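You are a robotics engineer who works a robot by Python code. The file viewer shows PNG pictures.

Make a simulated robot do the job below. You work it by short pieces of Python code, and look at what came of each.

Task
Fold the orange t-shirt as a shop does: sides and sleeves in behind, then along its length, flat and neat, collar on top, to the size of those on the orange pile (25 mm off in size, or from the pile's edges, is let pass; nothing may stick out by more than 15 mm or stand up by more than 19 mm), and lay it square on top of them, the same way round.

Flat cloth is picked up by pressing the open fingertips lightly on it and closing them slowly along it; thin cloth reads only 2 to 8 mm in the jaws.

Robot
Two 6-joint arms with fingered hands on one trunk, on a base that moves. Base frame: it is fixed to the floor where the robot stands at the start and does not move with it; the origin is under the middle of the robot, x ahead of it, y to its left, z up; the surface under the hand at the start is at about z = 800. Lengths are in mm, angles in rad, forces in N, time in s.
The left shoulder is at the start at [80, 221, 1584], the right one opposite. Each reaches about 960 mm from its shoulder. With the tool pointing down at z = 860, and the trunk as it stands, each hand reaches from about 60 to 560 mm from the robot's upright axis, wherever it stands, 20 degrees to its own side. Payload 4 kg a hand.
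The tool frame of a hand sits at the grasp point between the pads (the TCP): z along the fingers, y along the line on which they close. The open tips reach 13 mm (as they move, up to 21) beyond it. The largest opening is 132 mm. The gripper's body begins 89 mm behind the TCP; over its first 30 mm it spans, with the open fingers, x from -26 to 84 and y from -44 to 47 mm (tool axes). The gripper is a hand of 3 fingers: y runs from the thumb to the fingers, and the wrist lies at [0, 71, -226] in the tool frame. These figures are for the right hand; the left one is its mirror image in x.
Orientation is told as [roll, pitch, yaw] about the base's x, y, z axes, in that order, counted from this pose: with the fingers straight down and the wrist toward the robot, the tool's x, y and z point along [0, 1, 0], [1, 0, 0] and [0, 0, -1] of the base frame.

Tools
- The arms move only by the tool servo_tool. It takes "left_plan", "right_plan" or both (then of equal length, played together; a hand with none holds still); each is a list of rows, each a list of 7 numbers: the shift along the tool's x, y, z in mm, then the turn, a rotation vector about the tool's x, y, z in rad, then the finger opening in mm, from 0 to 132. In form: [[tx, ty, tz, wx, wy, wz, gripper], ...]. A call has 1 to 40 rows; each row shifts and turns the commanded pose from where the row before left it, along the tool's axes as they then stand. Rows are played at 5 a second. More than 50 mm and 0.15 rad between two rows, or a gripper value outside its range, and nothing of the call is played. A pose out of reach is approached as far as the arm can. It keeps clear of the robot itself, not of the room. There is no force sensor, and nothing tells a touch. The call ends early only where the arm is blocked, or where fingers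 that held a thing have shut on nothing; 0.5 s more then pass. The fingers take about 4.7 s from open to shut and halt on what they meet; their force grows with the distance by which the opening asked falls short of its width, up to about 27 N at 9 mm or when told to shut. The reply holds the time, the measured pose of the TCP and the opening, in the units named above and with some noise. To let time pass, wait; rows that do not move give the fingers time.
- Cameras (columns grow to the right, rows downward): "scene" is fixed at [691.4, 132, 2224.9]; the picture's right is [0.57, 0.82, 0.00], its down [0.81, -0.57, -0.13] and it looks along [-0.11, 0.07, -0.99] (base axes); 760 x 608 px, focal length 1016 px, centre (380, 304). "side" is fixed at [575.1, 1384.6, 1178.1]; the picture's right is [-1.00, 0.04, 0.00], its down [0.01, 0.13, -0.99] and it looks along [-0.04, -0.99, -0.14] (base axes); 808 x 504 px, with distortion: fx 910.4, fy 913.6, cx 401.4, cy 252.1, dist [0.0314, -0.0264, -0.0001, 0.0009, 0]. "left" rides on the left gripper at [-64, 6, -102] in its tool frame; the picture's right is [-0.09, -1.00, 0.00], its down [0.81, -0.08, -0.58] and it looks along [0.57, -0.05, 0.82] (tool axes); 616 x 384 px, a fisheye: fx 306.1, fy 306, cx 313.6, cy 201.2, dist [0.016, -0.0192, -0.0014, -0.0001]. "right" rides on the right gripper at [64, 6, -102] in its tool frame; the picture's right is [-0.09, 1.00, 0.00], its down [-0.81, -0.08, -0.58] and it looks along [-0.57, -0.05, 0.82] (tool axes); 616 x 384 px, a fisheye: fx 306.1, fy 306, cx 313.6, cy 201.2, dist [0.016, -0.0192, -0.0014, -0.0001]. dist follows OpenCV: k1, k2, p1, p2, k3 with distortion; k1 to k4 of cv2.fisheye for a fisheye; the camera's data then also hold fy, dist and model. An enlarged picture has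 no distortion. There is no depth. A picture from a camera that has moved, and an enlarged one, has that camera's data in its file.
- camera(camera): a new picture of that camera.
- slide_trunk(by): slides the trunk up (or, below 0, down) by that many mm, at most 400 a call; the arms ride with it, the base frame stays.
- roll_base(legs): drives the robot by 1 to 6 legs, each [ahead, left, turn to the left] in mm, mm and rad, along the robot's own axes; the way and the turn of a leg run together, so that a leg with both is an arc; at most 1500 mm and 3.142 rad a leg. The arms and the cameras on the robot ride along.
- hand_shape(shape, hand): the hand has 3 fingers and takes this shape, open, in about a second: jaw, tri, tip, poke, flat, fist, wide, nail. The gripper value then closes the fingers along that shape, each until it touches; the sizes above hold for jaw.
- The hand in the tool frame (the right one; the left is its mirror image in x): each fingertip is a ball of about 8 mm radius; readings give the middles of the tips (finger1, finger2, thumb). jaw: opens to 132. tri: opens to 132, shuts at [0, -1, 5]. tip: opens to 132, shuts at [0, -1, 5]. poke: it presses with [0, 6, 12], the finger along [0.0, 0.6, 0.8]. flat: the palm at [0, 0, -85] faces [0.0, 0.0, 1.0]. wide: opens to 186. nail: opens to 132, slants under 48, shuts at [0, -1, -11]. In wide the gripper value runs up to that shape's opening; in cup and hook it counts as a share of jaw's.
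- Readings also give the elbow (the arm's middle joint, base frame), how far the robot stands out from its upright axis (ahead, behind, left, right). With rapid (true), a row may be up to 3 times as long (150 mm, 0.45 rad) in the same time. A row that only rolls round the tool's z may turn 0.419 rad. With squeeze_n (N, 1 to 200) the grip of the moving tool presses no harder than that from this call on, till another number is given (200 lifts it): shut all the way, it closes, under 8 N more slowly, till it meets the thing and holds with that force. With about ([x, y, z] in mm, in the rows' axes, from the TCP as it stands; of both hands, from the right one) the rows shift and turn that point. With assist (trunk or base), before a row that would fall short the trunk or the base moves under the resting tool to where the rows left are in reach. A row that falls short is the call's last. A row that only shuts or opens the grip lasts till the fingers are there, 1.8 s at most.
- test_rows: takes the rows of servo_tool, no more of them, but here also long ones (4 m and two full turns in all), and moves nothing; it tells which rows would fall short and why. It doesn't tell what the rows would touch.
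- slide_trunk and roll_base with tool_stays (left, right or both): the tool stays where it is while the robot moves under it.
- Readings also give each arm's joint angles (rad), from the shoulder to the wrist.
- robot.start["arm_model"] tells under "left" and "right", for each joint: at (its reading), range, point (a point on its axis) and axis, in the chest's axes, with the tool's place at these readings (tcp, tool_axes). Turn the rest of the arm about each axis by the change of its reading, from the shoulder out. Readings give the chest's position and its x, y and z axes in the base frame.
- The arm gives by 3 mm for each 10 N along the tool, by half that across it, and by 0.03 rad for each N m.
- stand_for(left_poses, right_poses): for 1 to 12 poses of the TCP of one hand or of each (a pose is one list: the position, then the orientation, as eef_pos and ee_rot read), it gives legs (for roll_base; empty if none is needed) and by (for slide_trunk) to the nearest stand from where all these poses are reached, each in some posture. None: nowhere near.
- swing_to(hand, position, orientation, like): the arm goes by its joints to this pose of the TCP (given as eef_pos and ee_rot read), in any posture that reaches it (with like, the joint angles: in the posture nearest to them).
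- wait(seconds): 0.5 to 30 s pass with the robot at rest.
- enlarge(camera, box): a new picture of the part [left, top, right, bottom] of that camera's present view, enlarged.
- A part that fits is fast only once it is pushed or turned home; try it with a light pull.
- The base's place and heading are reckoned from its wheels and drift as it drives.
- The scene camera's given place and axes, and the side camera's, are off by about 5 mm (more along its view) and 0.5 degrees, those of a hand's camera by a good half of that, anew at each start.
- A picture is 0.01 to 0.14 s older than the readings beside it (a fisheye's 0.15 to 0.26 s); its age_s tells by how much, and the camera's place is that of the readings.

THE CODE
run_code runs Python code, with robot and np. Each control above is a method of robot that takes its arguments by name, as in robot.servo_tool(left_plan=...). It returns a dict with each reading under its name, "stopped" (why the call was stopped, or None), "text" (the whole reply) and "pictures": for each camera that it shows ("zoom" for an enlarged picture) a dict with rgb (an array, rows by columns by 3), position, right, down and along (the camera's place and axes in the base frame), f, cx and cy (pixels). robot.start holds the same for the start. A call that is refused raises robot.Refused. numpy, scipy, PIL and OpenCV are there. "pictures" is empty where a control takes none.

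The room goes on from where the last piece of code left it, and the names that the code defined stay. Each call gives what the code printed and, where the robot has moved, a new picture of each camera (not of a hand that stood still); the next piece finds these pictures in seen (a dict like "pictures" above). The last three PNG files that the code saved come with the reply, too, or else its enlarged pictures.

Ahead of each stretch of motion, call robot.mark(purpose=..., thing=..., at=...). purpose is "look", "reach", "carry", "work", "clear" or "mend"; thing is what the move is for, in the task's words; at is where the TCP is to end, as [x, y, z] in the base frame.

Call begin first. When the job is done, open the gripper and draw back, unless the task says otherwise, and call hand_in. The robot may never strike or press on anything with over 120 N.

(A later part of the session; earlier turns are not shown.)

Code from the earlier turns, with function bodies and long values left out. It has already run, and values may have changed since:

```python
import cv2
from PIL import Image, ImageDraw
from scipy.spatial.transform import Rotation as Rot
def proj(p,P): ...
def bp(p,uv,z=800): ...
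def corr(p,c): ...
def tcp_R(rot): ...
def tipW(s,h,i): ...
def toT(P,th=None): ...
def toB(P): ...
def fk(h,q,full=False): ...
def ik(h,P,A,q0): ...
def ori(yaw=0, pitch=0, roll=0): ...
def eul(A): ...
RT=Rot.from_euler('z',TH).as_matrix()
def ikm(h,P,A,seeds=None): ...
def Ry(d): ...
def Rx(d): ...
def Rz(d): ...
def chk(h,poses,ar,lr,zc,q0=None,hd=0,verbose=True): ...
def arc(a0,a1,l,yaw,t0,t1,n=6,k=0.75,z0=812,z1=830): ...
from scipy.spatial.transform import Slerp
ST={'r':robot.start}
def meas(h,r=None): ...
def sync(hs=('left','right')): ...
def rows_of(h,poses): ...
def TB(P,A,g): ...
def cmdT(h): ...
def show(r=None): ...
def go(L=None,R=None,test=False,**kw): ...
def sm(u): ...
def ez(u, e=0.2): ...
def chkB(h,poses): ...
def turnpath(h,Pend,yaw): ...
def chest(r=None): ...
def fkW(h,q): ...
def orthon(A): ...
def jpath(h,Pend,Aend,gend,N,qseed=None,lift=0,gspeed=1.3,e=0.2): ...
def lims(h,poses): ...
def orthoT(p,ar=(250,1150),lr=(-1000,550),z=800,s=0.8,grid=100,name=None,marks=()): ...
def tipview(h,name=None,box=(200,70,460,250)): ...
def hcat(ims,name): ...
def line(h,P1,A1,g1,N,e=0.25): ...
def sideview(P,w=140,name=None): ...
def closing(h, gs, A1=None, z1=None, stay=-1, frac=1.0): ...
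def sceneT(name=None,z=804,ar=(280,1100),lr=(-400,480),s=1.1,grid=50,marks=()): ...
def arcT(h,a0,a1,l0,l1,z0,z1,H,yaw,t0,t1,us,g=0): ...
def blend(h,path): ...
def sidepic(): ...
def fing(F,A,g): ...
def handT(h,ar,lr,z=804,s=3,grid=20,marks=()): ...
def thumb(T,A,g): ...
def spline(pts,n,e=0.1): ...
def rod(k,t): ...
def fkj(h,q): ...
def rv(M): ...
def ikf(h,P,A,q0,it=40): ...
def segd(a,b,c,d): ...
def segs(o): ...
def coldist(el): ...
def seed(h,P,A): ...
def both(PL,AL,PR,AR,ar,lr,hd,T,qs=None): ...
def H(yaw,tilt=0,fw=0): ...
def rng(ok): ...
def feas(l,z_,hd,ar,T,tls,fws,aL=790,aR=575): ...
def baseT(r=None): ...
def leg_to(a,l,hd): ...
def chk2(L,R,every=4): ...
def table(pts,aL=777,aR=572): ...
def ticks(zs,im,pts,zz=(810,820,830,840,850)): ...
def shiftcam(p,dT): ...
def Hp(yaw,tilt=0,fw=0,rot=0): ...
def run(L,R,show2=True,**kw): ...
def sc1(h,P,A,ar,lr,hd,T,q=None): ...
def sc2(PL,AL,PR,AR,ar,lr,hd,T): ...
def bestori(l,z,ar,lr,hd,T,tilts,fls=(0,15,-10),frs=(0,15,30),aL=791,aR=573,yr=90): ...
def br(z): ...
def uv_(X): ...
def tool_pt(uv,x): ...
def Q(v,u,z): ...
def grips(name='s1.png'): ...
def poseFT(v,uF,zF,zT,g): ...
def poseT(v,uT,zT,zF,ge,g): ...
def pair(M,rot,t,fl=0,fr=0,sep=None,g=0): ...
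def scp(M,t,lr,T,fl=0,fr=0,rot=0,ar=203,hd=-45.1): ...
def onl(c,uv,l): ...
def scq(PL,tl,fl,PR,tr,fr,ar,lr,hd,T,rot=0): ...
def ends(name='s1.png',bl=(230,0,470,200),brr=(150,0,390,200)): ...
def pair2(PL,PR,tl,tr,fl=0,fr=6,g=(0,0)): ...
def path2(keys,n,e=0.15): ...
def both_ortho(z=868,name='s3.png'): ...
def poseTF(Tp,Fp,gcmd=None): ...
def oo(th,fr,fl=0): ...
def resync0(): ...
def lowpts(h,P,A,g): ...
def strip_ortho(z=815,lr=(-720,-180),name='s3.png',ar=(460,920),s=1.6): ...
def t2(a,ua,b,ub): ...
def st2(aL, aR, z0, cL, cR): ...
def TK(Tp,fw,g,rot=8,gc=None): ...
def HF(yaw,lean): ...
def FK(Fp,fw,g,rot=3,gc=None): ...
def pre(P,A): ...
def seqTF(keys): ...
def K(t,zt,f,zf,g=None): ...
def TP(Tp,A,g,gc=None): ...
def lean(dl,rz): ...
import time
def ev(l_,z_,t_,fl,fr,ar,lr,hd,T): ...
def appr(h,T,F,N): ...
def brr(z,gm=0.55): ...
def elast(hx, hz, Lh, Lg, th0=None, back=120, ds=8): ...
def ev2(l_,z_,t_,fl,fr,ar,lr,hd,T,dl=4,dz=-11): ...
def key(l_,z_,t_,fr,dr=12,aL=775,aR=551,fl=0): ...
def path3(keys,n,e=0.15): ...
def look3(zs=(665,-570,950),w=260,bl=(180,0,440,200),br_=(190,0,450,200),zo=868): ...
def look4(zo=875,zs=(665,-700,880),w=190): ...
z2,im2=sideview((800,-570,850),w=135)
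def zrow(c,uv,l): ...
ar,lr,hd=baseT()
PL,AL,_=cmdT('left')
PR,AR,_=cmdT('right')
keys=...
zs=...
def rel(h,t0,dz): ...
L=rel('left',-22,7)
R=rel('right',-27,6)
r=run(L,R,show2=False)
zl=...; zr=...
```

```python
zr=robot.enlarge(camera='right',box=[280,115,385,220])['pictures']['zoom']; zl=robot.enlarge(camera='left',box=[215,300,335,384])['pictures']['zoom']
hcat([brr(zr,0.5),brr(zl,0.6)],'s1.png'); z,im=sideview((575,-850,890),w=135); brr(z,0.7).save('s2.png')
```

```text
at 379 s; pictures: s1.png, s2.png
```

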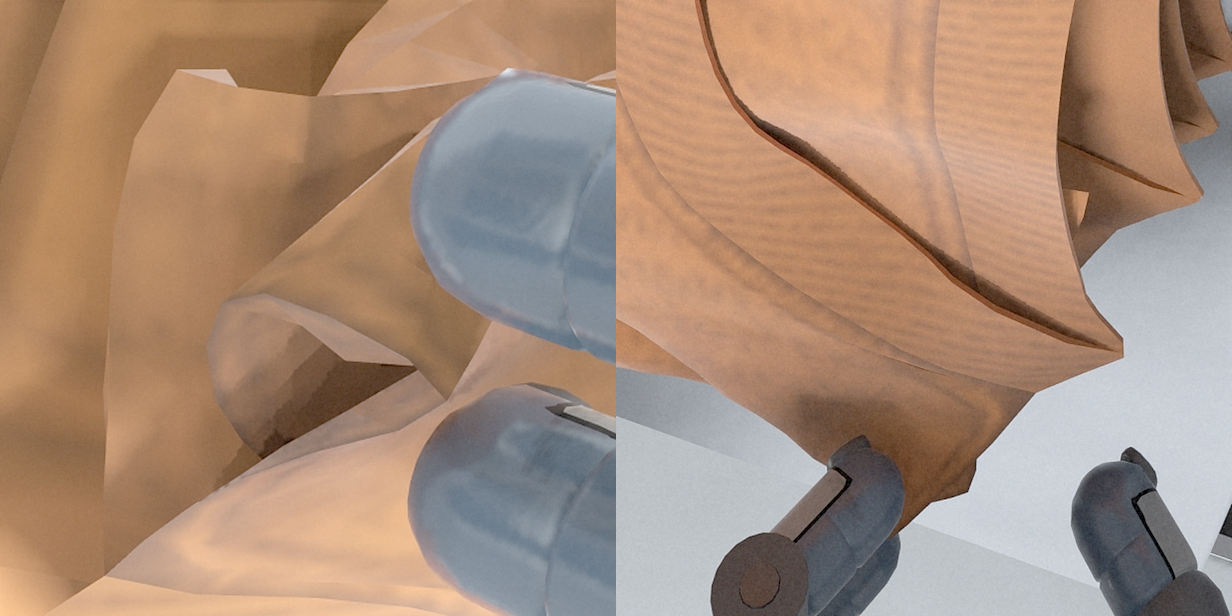

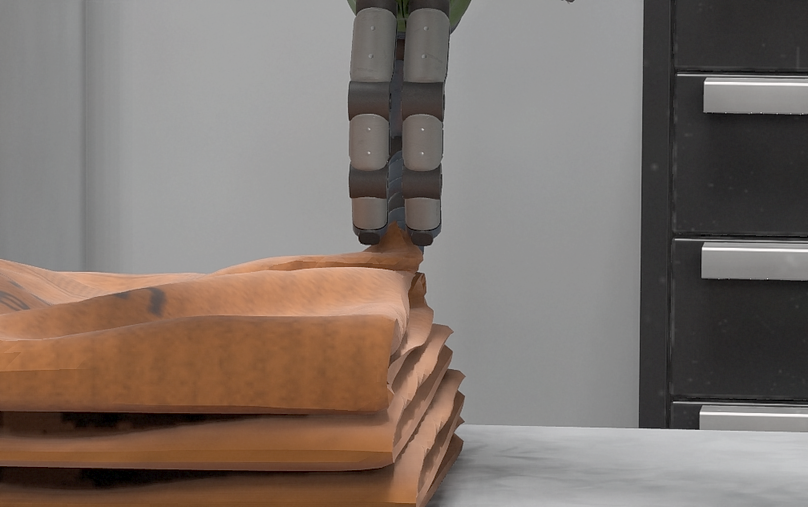

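```python
def up(h,Pe,Ae,ge,N):
    P,A,g=cmdT(h); pts=spline([P,P+[0,3,30],(P+np.array(Pe))/2+[0,-15,15],Pe],N,e=0.2); sl=Slerp([0,1],Rot.from_matrix([A,Ae]))
    return [TB(p,sl(min(1,float(ez((i+1)/N,0.2)))).as_matrix(),g+(ge-g)*float(np.clip((i-1.5)/(N-2.5),0,1))) for i,p in enumerate(pts)]
L=up('left',(785,-750,1035),H(90,0,0),100,16); R=up('right',(545,-750,1035),H(90,0,6),100,16)
robot.mark(purpose='clear',thing='orange t-shirt',at=R[-1][0].tolist())
r=run(L,R)
if r: pL,pR,zs=look4(zo=882,zs=(690,-700,870),w=175)
```

```text
7 sc 1.5 dd 188 cd 273 [ 779. -850.  981.] [ 0.24  0.41  0.    1.49  0.38 -1.47  2.43] [ 548. -849.  981.] [-0.73  0.43  0.    1.47 -0.48 -1.65 -1.98]
15 sc 1.0 dd 174 cd 223 [ 785. -750. 1035.] [ 0.45  0.25  0.    1.88  0.56 -1.66  2.36] [ 545. -750. 1035.] [-0.99  0.36  0.    1.71 -0.72 -1.83 -1.88]
worst 0.95 [(np.float64(19.5), np.float64(0.019), 'zmin', np.float64(901.0)), (np.float64(19.3), np.float64(0.027), 'zmin', np.float64(900.0))]
t 382.2 stopped None base [108.1, -494.3, -1.236] chest [112.3, -496.3, 1465.5]
left T [ 783.8 -751.9 1034.1] cmd [ 785. -750. 1035.] rpy [ 0.   0.  89.9] dA 0.002 g 101.0 tips [[-12.0, 57.5, 6.1], [11.8, 56.9, 5.9], [0.2, -57.9, 5.3]] q [0.442, 0.239, 0.0, 1.897, 0.555, -1.667, 2.374]
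right T [ 544.5 -750.4 1035.4] cmd [ 545. -750. 1035.] rpy [-5.9 -0.3 90.1] dA 0.005 g 100.3 tips [[12.2, 57.3, 4.0], [-12.3, 58.0, 4.8], [0.1, -59.2, 4.5]] q [-0.986, 0.344, 0.0, 1.744, -0.716, -1.84, -1.892]
[ 848. -746. 1137.] [ 470. -745. 1130.]
at 382 s; pictures: scene, right, left, side, s3.png, s1.png, s2.png
```

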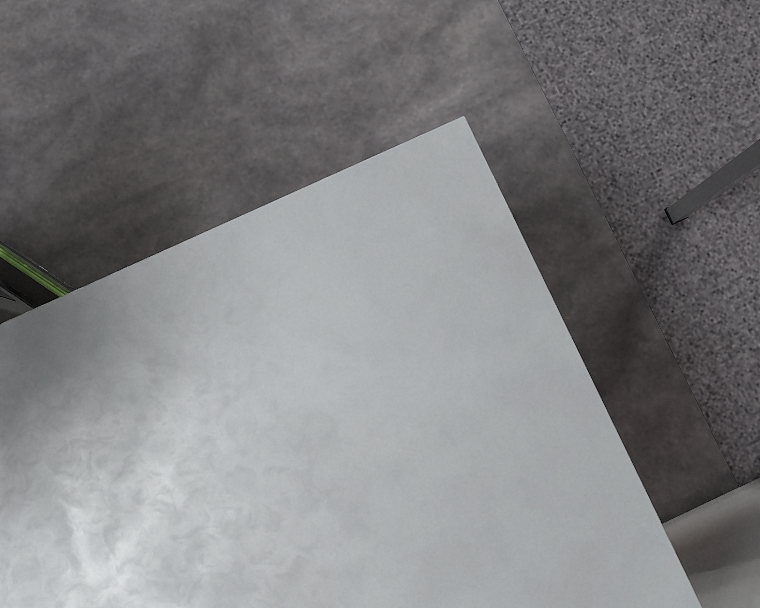

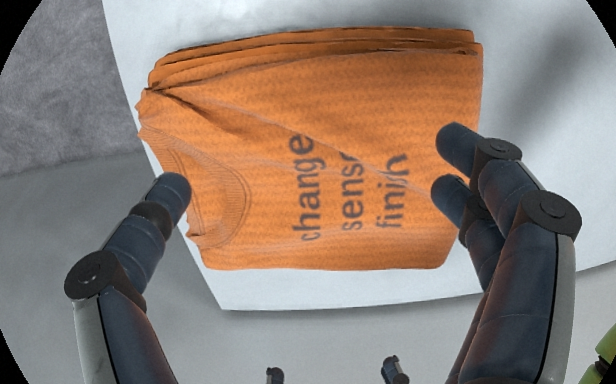

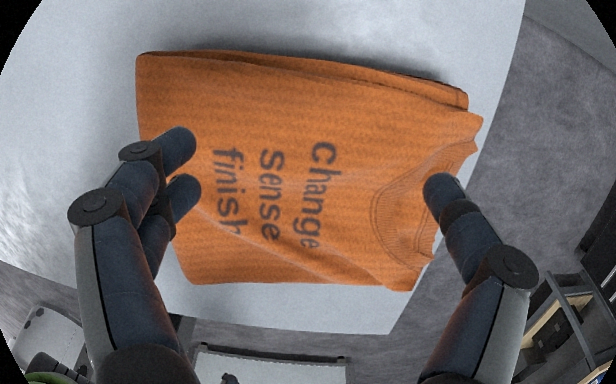

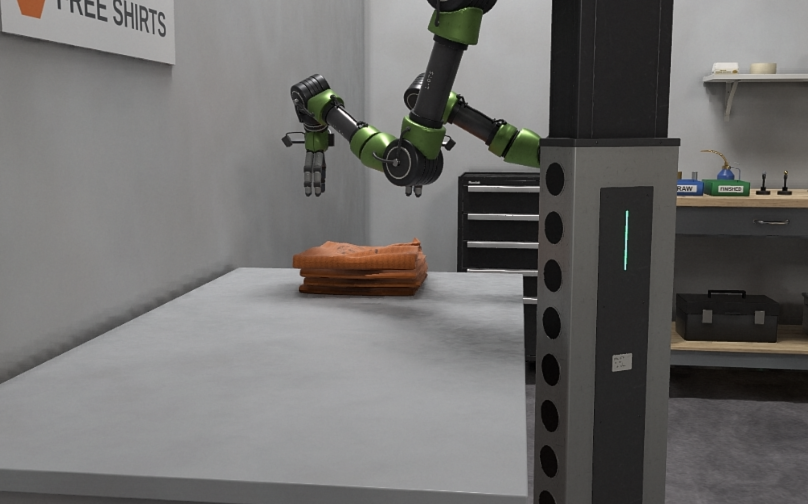

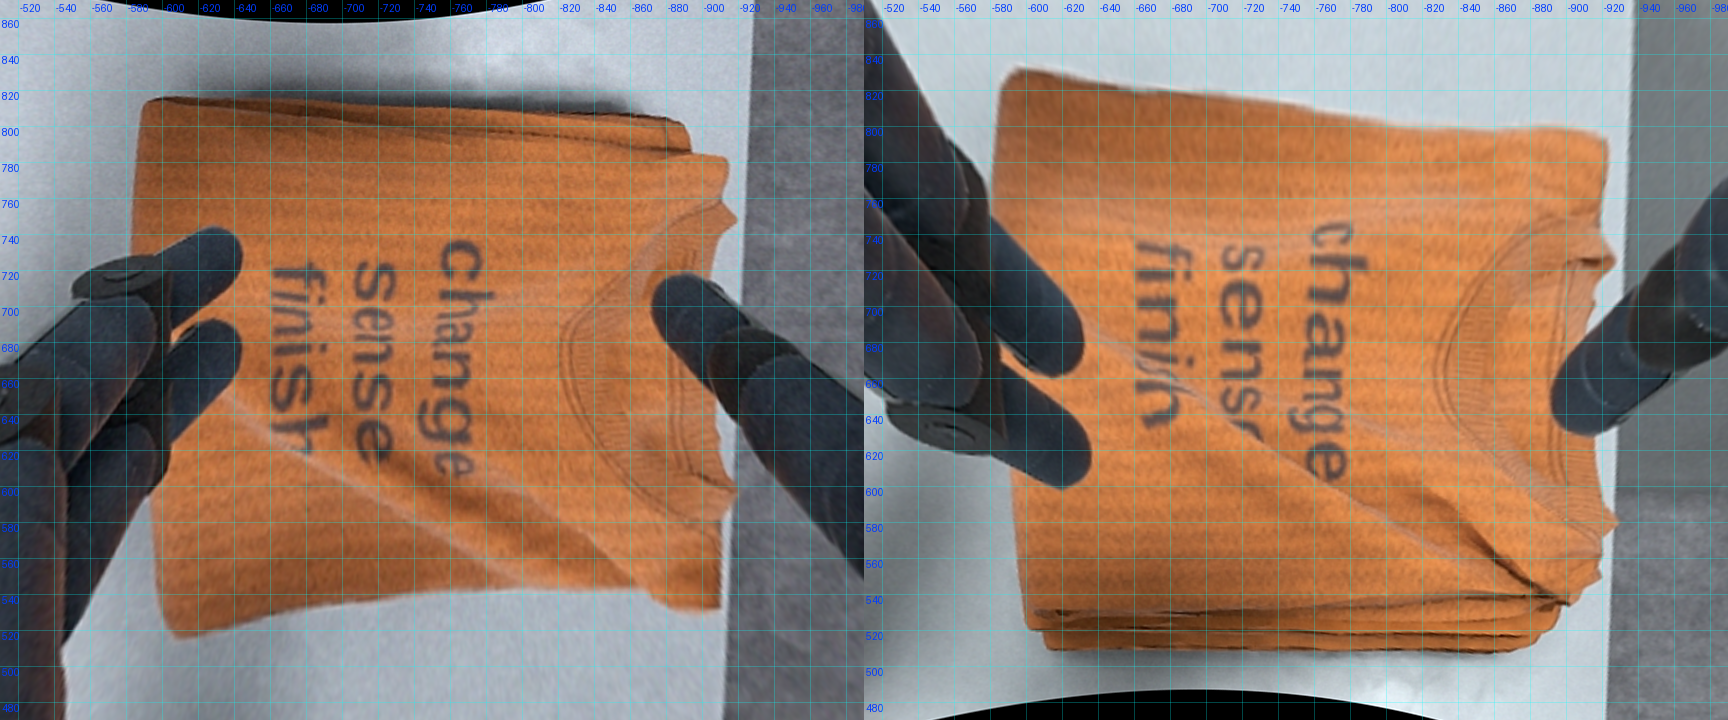

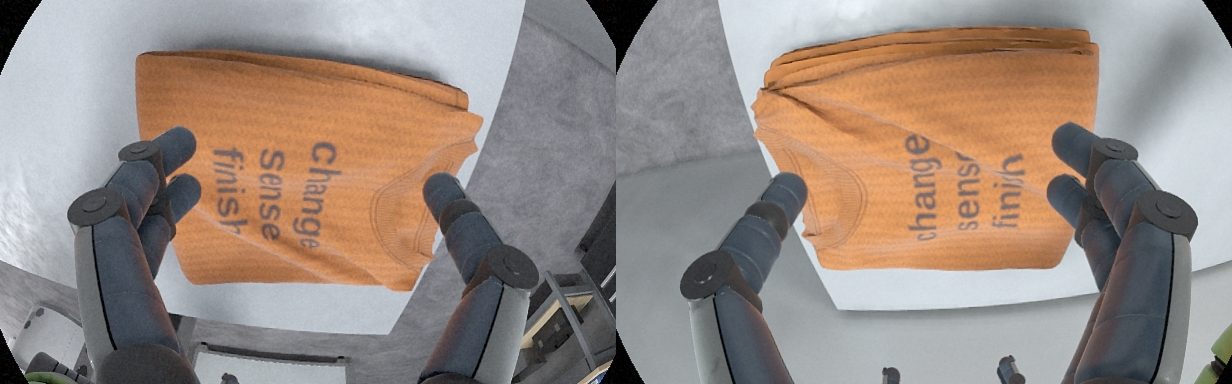

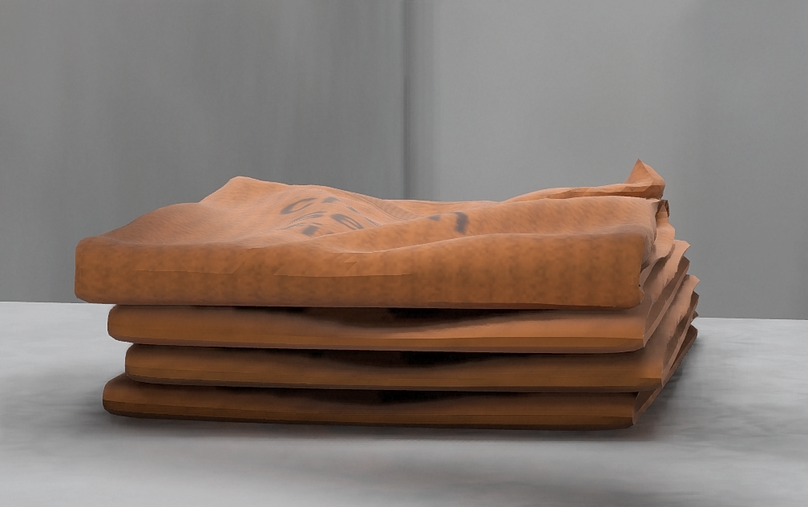

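```python
def tiles(h,boxes): return [robot.enlarge(camera=h,box=list(b))['pictures']['zoom'] for b in boxes]
def grid_boxes(x0,y0,x1,y1,nx,ny,ov=12):
    w=(x1-x0)/nx; hh=(y1-y0)/ny
    return [(max(0,x0+i*w-ov),max(0,y0+j*hh-ov),min(616,x0+(i+1)*w+ov),min(384,y0+(j+1)*hh+ov)) for i in range(nx) for j in range(ny)]
def mosaic(tl,X,Y,Z):
    W=toB(np.stack([X,Y,Z],-1)); out=np.zeros(X.shape+(3,),np.float32); best=np.full(X.shape,1e9,np.float32)
    for p in tl:
        uv=proj(p,W).astype(np.float32); Hh_,Ww=p['rgb'].shape[:2]; dd_=np.maximum(np.abs(uv[...,0]/Ww-0.5),np.abs(uv[...,1]/Hh_-0.5))
        m=(dd_<0.5)&(dd_<best); im=cv2.remap(p['rgb'],uv[...,0],uv[...,1],cv2.INTER_LINEAR); out[m]=im[m]; best[m]=dd_[m]
    return out
TLs=tiles('left',grid_boxes(130,40,490,300,3,2)); TRs=tiles('right',grid_boxes(130,20,490,280,3,2))
s=2.0; ar_=(500,840); lr_=(-960,-560)
Y,X=np.meshgrid(lr_[1]-np.arange(int((lr_[1]-lr_[0])*s))/s, ar_[1]-np.arange(int((ar_[1]-ar_[0])*s))/s)
a=mosaic(TLs,X,Y,np.full_like(X,882)); b=mosaic(TRs,X,Y,np.full_like(X,882))
hcat([Image.fromarray(a.astype(np.uint8)),Image.fromarray(b.astype(np.uint8))],'s1.png')
Image.new('RGB',(8,8)).save('s2.png'); Image.new('RGB',(8,8)).save('s3.png')
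```

```text
at 382 s; pictures: s1.png, s2.png, s3.png
```

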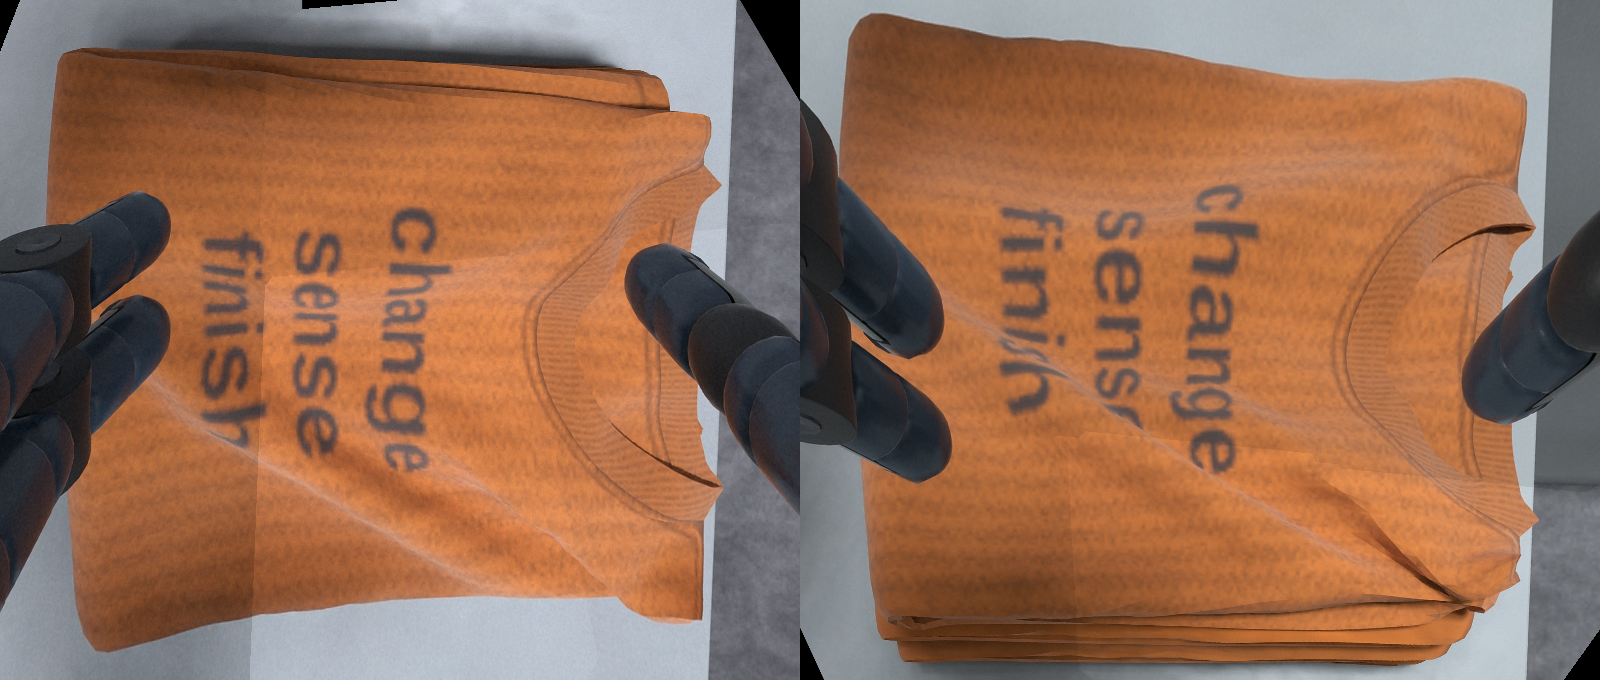

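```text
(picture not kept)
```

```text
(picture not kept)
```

```python
def hp(im):
    g=np.log(im[...,0]+im[...,1]+10).astype(np.float32); return cv2.GaussianBlur(g,(0,0),1.0)-cv2.GaussianBlur(g,(0,0),5)
def ncc(a,b,sg=9):
    G=lambda x:cv2.GaussianBlur(x,(0,0),sg); return G(a*b)/np.sqrt(G(a*a)*G(b*b)+1e-12)
def hmap(TLs,TRs,zs=np.arange(858,910,1.0),dls=(-7,-6,-5,-4,-3,-2,-1,0),ar_=(500,840),lr_=(-960,-560),s=1.5,sg=7):
    Y,X=np.meshgrid(lr_[1]-np.arange(int((lr_[1]-lr_[0])*s))/s, ar_[1]-np.arange(int((ar_[1]-ar_[0])*s))/s)
    V=[]; 
    for z_ in zs:
        Z=np.full_like(X,z_); a=mosaic(TLs,X,Y,Z); b=mosaic(TRs,X,Y,Z)
        ok=((a[...,0]>a[...,2]*1.6)&(b[...,0]>b[...,2]*1.6)).astype(np.float32); ok=cv2.erode(ok,np.ones((5,5)))
        ha=np.clip(hp(a),-0.05,0.05)*ok; hb=np.clip(hp(b),-0.05,0.05); v=[]
        for dl in dls:
            M=np.float32([[1,0,dl*s],[0,1,0]]); hb2=cv2.warpAffine(hb,M,hb.shape[::-1])*ok
            v.append(ncc(ha,hb2,sg)*(cv2.GaussianBlur(ok,(0,0),sg)>0.45))
        V.append(v)
    return X,Y,zs,np.array(V,np.float32)
t0=time.time(); X,Y,zs_,V=hmap(TLs,TRs); print(time.time()-t0,V.shape)
bz=V.max(0); print('mean best ncc per dl',[round(float(x[x>0].mean()),3) for x in bz])
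def show_h(X,Y,zs_,V,name,lo=865,hi=905,thr=0.45,ar_=(500,840),lr_=(-960,-560),s=1.5,up=2):
    C=V.max(1); Z=zs_[C.argmax(0)]; q=C.max(0); Z=cv2.medianBlur(Z.astype(np.float32),5)
    col=cv2.applyColorMap(np.clip((Z-lo)/(hi-lo)*255,0,255).astype(np.uint8),cv2.COLORMAP_JET)[...,::-1].copy(); col[q<thr]=60
    im=Image.fromarray(col).resize((col.shape[1]*up,col.shape[0]*up),Image.NEAREST); d=ImageDraw.Draw(im)
    for a_ in range(520,830,20):
        d.text((2,(ar_[1]-a_)*s*up-5),str(a_),fill='white')
        for l_ in range(-580,-950,-20):
            i=int((ar_[1]-a_)*s); j=int((lr_[1]-l_)*s)
            if q[i,j]>=thr: d.text((j*up-8,i*up-5),'%d'%Z[i,j],fill='black')
    for l_ in range(-580,-950,-20): d.text(((lr_[1]-l_)*s*up-10,2),str(l_),fill='white')
    im.save(name); return Z,q
Z,q=show_h(X,Y,zs_,V,'s1.png'); print(np.percentile(Z[q>0.5],[5,25,50,75,95,99]))
```

```text
14.23250961303711 (52, 8, 510, 600)
mean best ncc per dl [0.46, 0.459, 0.468, 0.462, 0.47, 0.476, 0.493, 0.491]
[860. 872. 881. 890. 904. 908.]
at 382 s; pictures: s1.png
```

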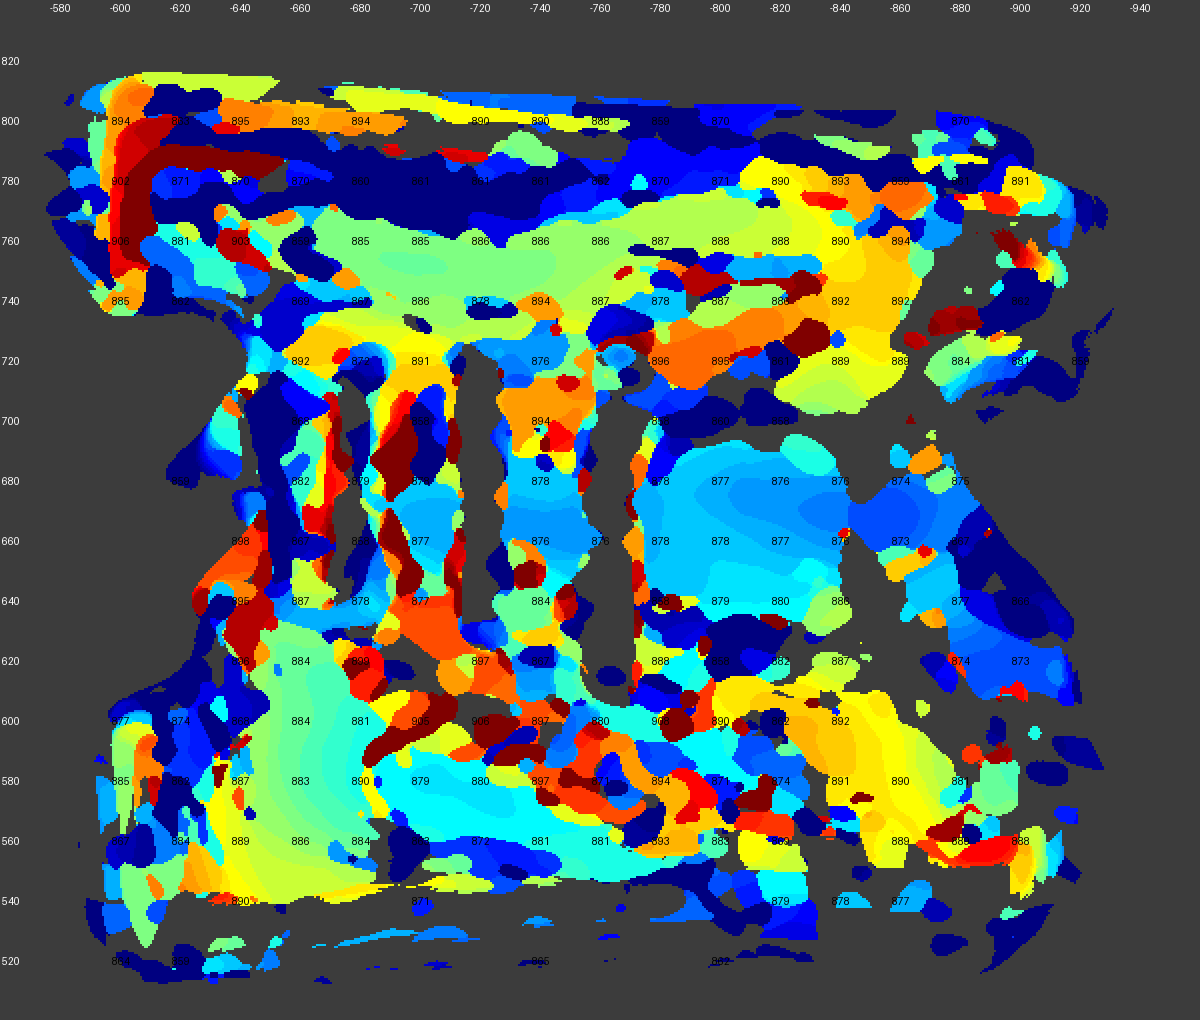

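```python
zr=robot.enlarge(camera='right',box=[125,55,230,160])['pictures']['zoom']; zl=robot.enlarge(camera='left',box=[345,215,450,320])['pictures']['zoom']
hcat([brr(zl,0.8),brr(zr,0.8)],'s1.png'); zs,im=sideview((575,-850,890),w=135); brr(zs,0.7).save('s2.png')
iL=orthoT(zl,(510,620),(-945,-815),z=893,s=5.5,grid=10); iR=orthoT(zr,(510,620),(-945,-815),z=893,s=5.5,grid=10); hcat([iL,iR],'s3.png')
```

```text
at 382 s; pictures: s1.png, s2.png, s3.png
```

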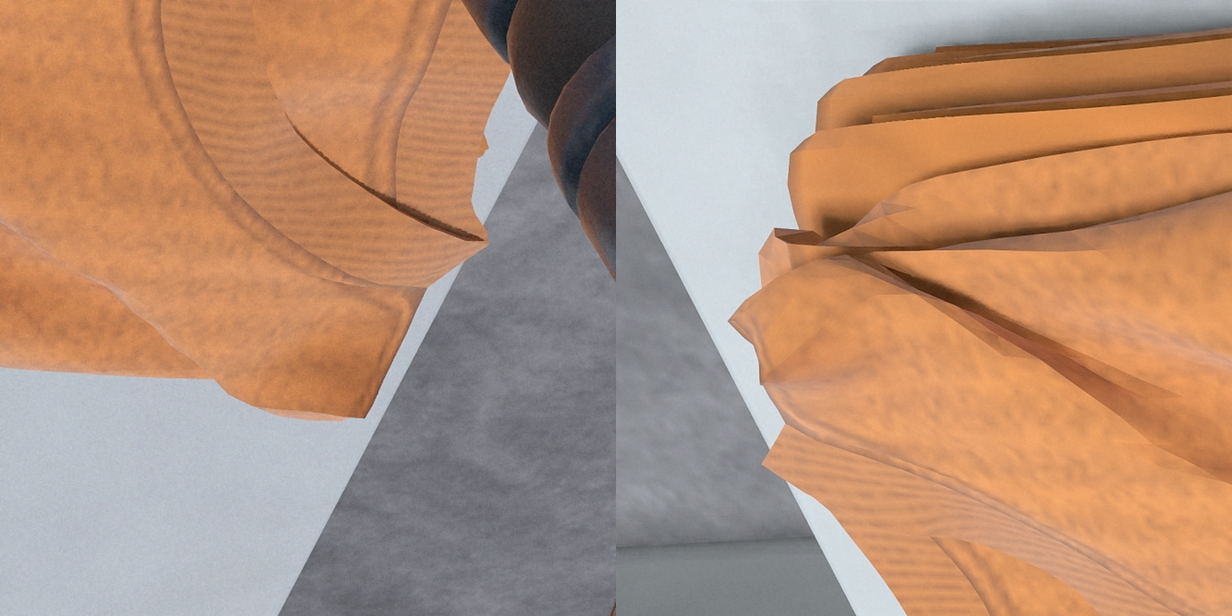

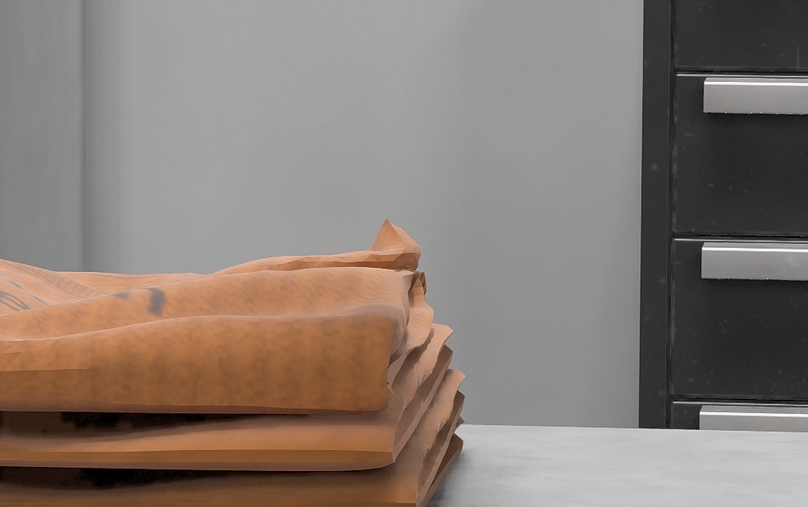

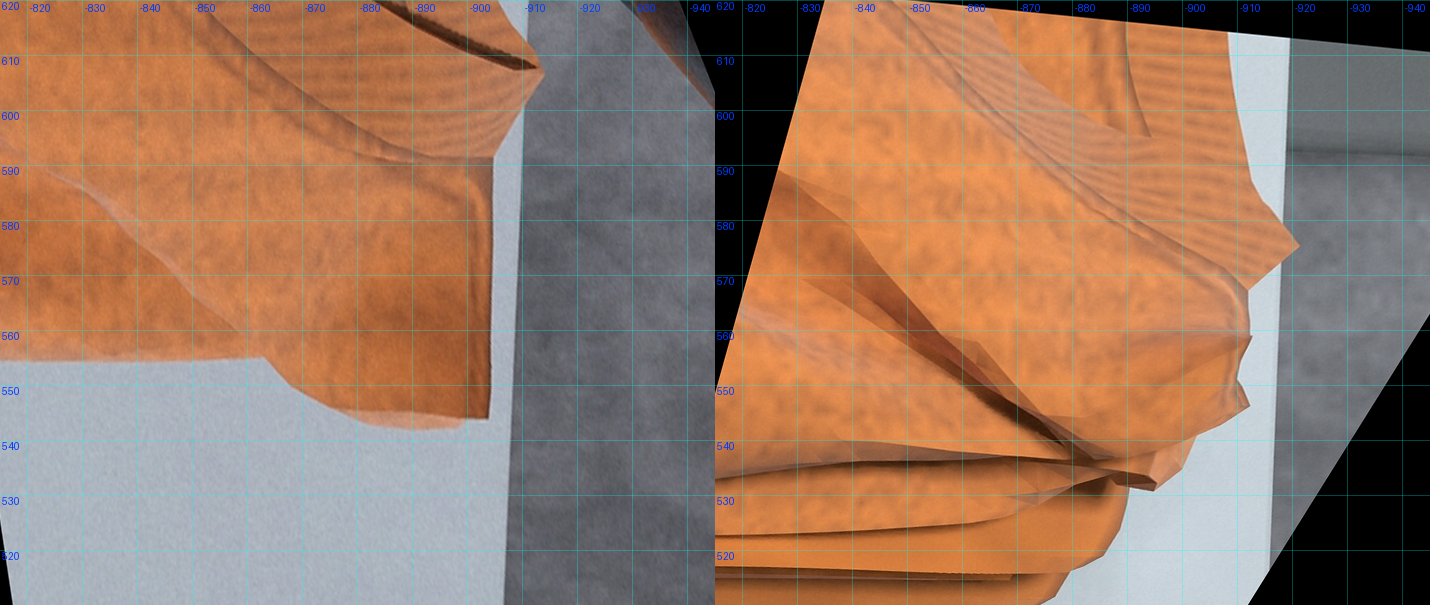

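```python
def prs(h,T,F,zs,N,z0=915):
    T=np.array(T,float); F=np.array(F,float); p=poseTF([*T,z0],[*F,z0-0.8]); P,A,g=cmdT(h); P1=toT(p[0]); A1=RT.T@p[1]
    o=[]
    if N:
        pts=spline([P,(P+P1)/2+[0,0,12],P1],N,e=0.2); sl=Slerp([0,1],Rot.from_matrix([A,A1]))
        o=[TB(x,sl(min(1,float(ez((i+1)/N,0.2)))).as_matrix(),g+(p[2]-g)*min(1,(i+1)/(N-1))) for i,x in enumerate(pts)]
    return o+[poseTF([*T,z_],[*F,z_-0.8]) for z_ in zs]
zz=(905,896,889,884,880,877,877,877)
L=prs('left',(772,-897),(768,-848),zz,13); R=prs('right',(552,-897),(566,-849),zz,13)
robot.mark(purpose='work',thing='orange t-shirt, press the shoulders flat',at=R[-1][0].tolist())
r=run(L,R)
if r:
    zl=robot.enlarge(camera='left',box=[200,60,420,280])['pictures']['zoom']; zr=robot.enlarge(camera='right',box=[200,60,420,280])['pictures']['zoom']
    hcat([brr(zl,0.6),brr(zr,0.6)],'s1.png'); z,im=sideview((690,-700,870),w=175); brr(z,0.8).save('s2.png')
    for h in ('left','right'): print([toT(tipW(ST['r'],h,i)).round(1) for i in range(3)])
```

```text
7 sc 0.1 dd 152 cd 261 [ 775. -834.  966.] [ 0.29  0.3   0.    1.6   0.47 -1.37  2.42] [ 555. -834.  966.] [-0.84  0.44  0.    1.38 -0.7  -1.71 -1.74]
8 sc -0.1 dd 148 cd 268 [ 773. -844.  954.] [ 0.28  0.31  0.    1.54  0.46 -1.32  2.42] [ 556. -845.  954.] [-0.82  0.46  0.    1.32 -0.7  -1.69 -1.71]
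9 sc -0.2 dd 144 cd 275 [ 772. -855.  941.] [ 0.26  0.32  0.    1.49  0.45 -1.27  2.43] [ 557. -855.  941.] [-0.8   0.48  0.    1.25 -0.7  -1.66 -1.68]
10 sc -0.4 dd 141 cd 282 [ 771. -864.  929.] [ 0.24  0.33  0.    1.44  0.44 -1.23  2.43] [ 558. -865.  929.] [-0.79  0.5   0.    1.17 -0.7  -1.64 -1.64]
11 sc -0.4 dd 140 cd 287 [ 770. -870.  921.] [ 0.23  0.34  0.    1.4   0.44 -1.2   2.43] [ 559. -871.  921.] [-0.78  0.52  0.    1.13 -0.7  -1.62 -1.62]
12 sc -0.4 dd 139 cd 289 [ 770. -872.  919.] [ 0.23  0.34  0.    1.39  0.44 -1.19  2.43] [ 559. -873.  919.] [-0.77  0.52  0.    1.11 -0.7  -1.62 -1.62]
13 sc -0.4 dd 139 cd 289 [ 770. -872.  909.] [ 0.23  0.34  0.    1.37  0.44 -1.16  2.42] [ 559. -873.  909.] [-0.77  0.52  0.    1.08 -0.7  -1.6  -1.6 ]
14 sc -0.4 dd 139 cd 290 [ 770. -872.  900.] [ 0.23  0.34  0.    1.34  0.45 -1.14  2.41] [ 559. -873.  900.] [-0.77  0.53  0.    1.05 -0.7  -1.57 -1.58]
15 sc -0.4 dd 139 cd 290 [ 770. -872.  893.] [ 0.23  0.34  0.    1.32  0.45 -1.12  2.4 ] [ 559. -873.  893.] [-0.77  0.53  0.    1.02 -0.7  -1.56 -1.56]
16 sc -0.4 dd 139 cd 291 [ 770. -872.  888.] [ 0.23  0.34  0.    1.3   0.46 -1.11  2.39] [ 559. -873.  888.] [-0.77  0.53  0.    1.   -0.7  -1.54 -1.55]
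17 sc -0.4 dd 139 cd 291 [ 770. -872.  884.] [ 0.23  0.34  0.    1.29  0.46 -1.09  2.38] [ 559. -873.  884.] [-0.77  0.53  0.    0.99 -0.7  -1.53 -1.54]
18 sc -0.4 dd 139 cd 292 [ 770. -872.  881.] [ 0.23  0.34  0.    1.28  0.46 -1.09  2.38] [ 559. -873.  881.] [-0.77  0.54  0.    0.98 -0.7  -1.53 -1.54]
19 sc -0.4 dd 139 cd 292 [ 770. -872.  881.] [ 0.23  0.34  0.    1.28  0.46 -1.09  2.38] [ 559. -873.  881.] [-0.77  0.54  0.    0.98 -0.7  -1.53 -1.54]
20 sc -0.4 dd 139 cd 292 [ 770. -872.  881.] [ 0.23  0.34  0.    1.28  0.46 -1.09  2.38] [ 559. -873.  881.] [-0.77  0.54  0.    0.98 -0.7  -1.53 -1.54]
worst -0.44 [(np.float64(16.4), np.float64(0.008), 'zmin', np.float64(881.0)), (np.float64(16.4), np.float64(0.029), 'zmin', np.float64(881.0))]
t 387.0 stopped None base [108.1, -494.3, -1.236] chest [111.7, -496.3, 1465.6]
left T [ 769.2 -874.7  882.2] cmd [ 770. -872.  881.] rpy [ 0.   0.2 94.8] dA 0.004 g 32.6 tips [[-12.2, 23.8, 4.8], [11.7, 23.9, 4.4], [0.2, -24.6, 4.0]] q [0.218, 0.332, 0.0, 1.307, 0.454, -1.089, 2.395]
right T [ 558.8 -872.1  882.3] cmd [ 559.1 -872.5  881. ] rpy [-0.  -0.3 73.8] dA 0.005 g 34.4 tips [[11.9, 23.9, 5.2], [-12.2, 23.6, 4.4], [-0.7, -25.6, 2.6]] q [-0.77, 0.513, 0.0, 1.028, -0.695, -1.543, -1.555]
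[array([ 779.4, -849.9,  877.3]), array([ 755.6, -851.8,  877.7]), array([ 771.1, -899.2,  878.3])]
[array([ 554. , -845.8,  877.2]), array([ 577.1, -852.8,  878. ]), array([ 552.3, -896.9,  879.6])]
at 387 s; pictures: scene, right, left, side, s1.png, s2.png
```

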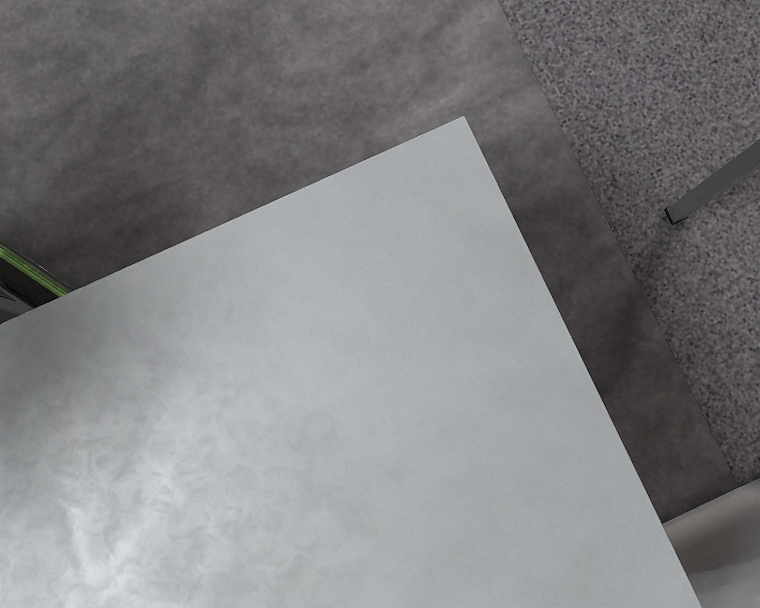

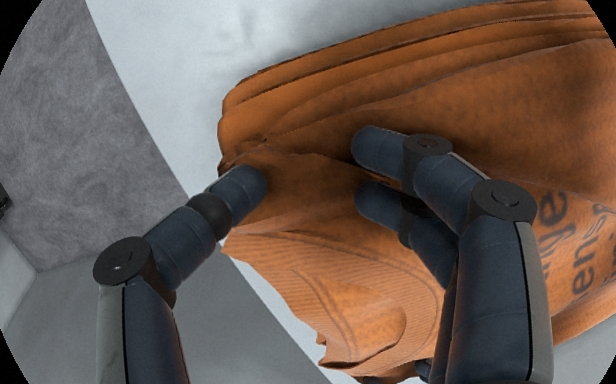

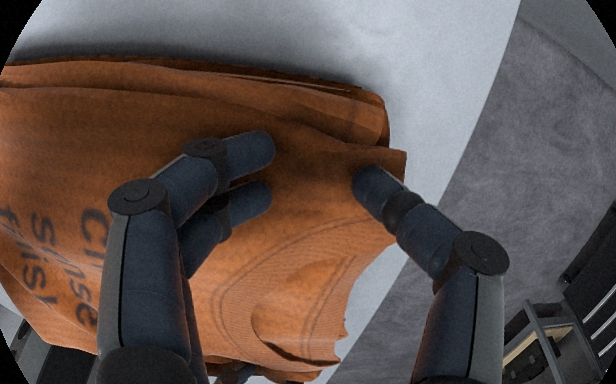

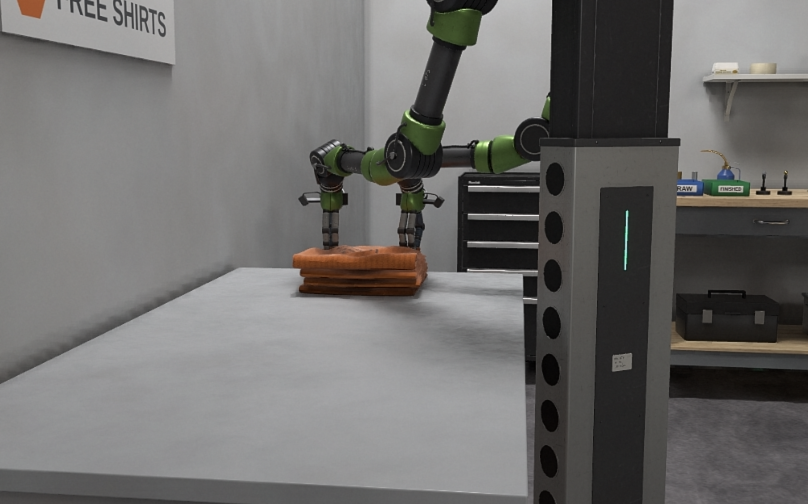

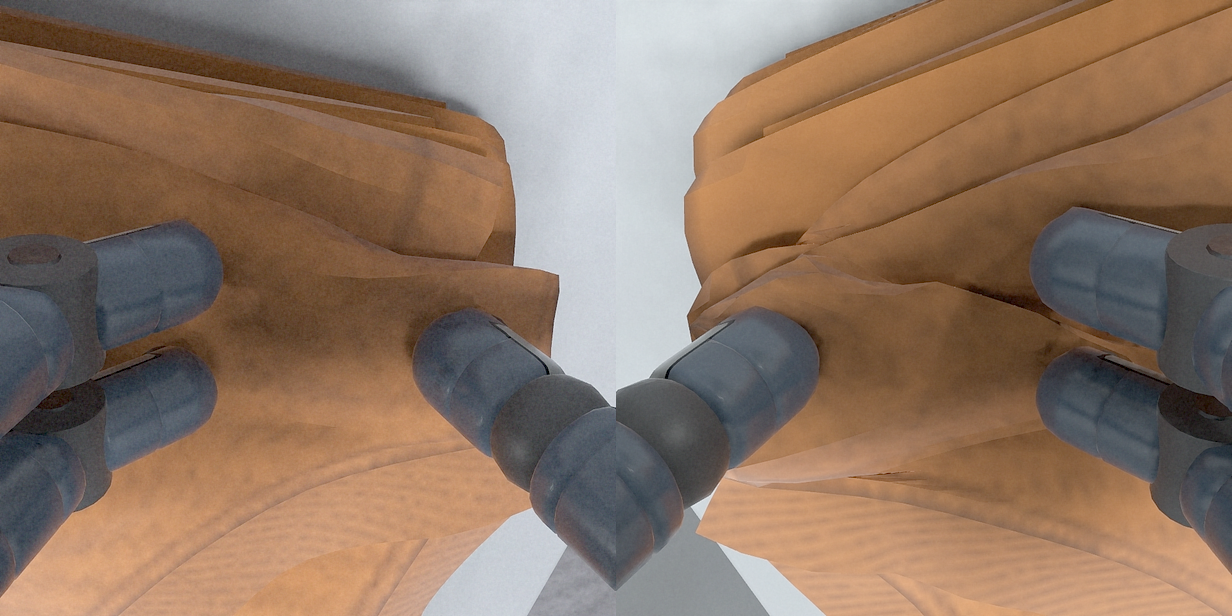

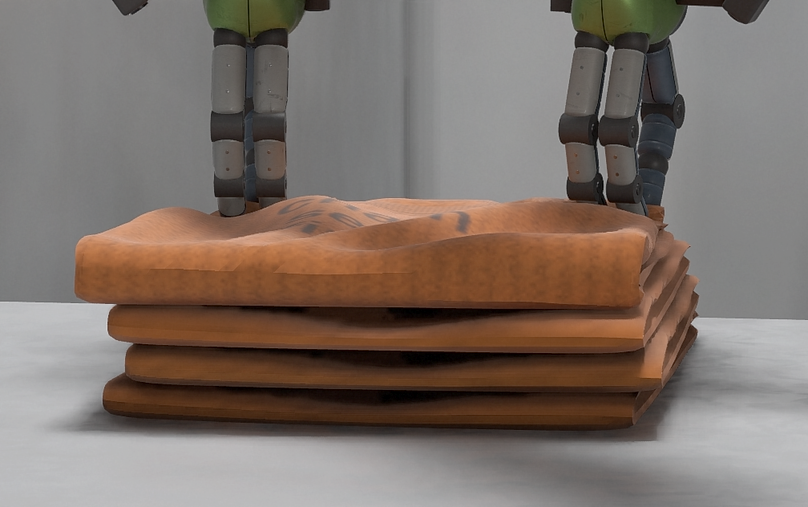

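```python
ar,lr,hd=baseT()
for TL_,FL_,TR_,FR_ in (((796,-690),(796,-607),(548,-695),(548,-614)),((790,-750),(797,-607),(556,-757),(547,-614)),((800,-690),(796,-607),(562,-695),(546,-614))):
    for z_ in (877,925):
        a=poseTF([*TL_,z_],[*FL_,z_-0.8]); b=poseTF([*TR_,z_],[*FR_,z_-0.8])
        print(z_,round(a[2]),np.round(sc2(toT(a[0]),RT.T@a[1],toT(b[0]),RT.T@b[1],ar,lr,hd,1465)[1:],1))
```

```text
877 66 [ 5.6  3.2 98.5]
925 66 [  4.5   2.2 105.7]
877 126 [  5.7   4.  114.5]
925 126 [  4.6   2.9 120.2]
877 66 [  5.9   4.4 103.1]
925 66 [  4.7   3.3 110.2]
at 387 s; pictures: none, as the robot has not moved
```

```python
def shift(h,ds):
    P,A,g=cmdT(h); return [TB(P+np.array(d_,float),A,g) for d_ in ds]
ds=[(0,0,-2),(0,0,-2.5),(0,0,-2.5),(0,0,0.5),(2.5,0,2.5),(5,0,2.5),(7,0,2),(7,0,0),(7,0,4),(7,0,14),(7,2,30)]
L=shift('left',ds); R=shift('right',ds)
def pose2(T,F,z_,fw=0):
    p=poseTF([*T,z_],[*F,z_-0.8]); return TB(toT(p[0]),Ry(-fw)@RT.T@p[1],p[2])
def blend(p0,p1,N,lift=0):
    P0,P1=toT(p0[0]),toT(p1[0]); sl=Slerp([0,1],Rot.from_matrix([RT.T@p0[1],RT.T@p1[1]])); o=[]
    for i in range(1,N+1):
        u=min(1,float(ez(i/N,0.2))); o.append(TB(P0+(P1-P0)*u+[0,0,lift*np.sin(np.pi*u)],sl(u).as_matrix(),p0[2]+(p1[2]-p0[2])*min(1,i/(N-1))))
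    return o
eL=pose2((789,-740),(799,-608),925,-2); eR=pose2((558,-748),(547,-616),925,4)
L+=blend(L[-1],eL,16,15); R+=blend(R[-1],eR,16,15)
robot.mark(purpose='work',thing='orange t-shirt, press the folds flat',at=R[-1][0].tolist())
chk2(L[-3:],R[-3:],every=8)
r=run(L,R,show2=False)
if r:
    z,im=sideview((690,-700,870),w=175); brr(z,0.8).save('s2.png')
    zl=robot.enlarge(camera='left',box=[400,40,616,240])['pictures']['zoom']; zr=robot.enlarge(camera='right',box=[0,40,216,240])['pictures']['zoom']
    hcat([brr(zl,0.7),brr(zr,0.7)],'s1.png')
```

```text
0 sc -0.7 dd 132 cd 199 [ 793. -683.  930.] [ 0.61  0.12  0.    1.72  0.65 -1.57  2.06] [ 553. -691.  930.] [-1.11  0.32  0.    1.46 -0.7  -1.67 -1.67]
1 sc -0.8 dd 129 cd 197 [ 794. -676.  929.] [ 0.63  0.12  0.    1.72  0.66 -1.58  2.04] [ 553. -684.  929.] [-1.12  0.31  0.    1.46 -0.7  -1.67 -1.67]
2 sc -0.9 dd 128 cd 196 [ 794. -674.  929.] [ 0.63  0.12  0.    1.72  0.66 -1.59  2.03] [ 552. -682.  929.] [-1.13  0.31  0.    1.46 -0.7  -1.67 -1.67]
worst -0.86 [(np.float64(196.6), np.float64(0.153), 'zmin', np.float64(929.0)), (np.float64(188.5), np.float64(0.355), 'zmin', np.float64(929.0))]
t 392.9 stopped None base [108.1, -494.3, -1.236] chest [112.4, -495.7, 1465.5]
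left T [ 793.3 -675.4  928.5] cmd [ 794.  -673.5  929. ] rpy [ 1.9  0.4 85.8] dA 0.005 g 115.1 tips [[-12.4, 66.5, 4.9], [12.1, 65.5, 5.4], [0.0, -68.1, 3.7]] q [0.625, 0.105, 0.0, 1.747, 0.663, -1.583, 2.044]
right T [ 552.1 -681.6  929.5] cmd [ 552.5 -681.5  929. ] rpy [-4.   0.4 94.6] dA 0.003 g 114.7 tips [[11.6, 66.1, 4.5], [-12.4, 66.0, 5.2], [-0.3, -67.2, 3.8]] q [-1.129, 0.297, 0.0, 1.492, -0.71, -1.676, -1.672]
at 393 s; pictures: scene, right, left, side, s2.png, s1.png
```

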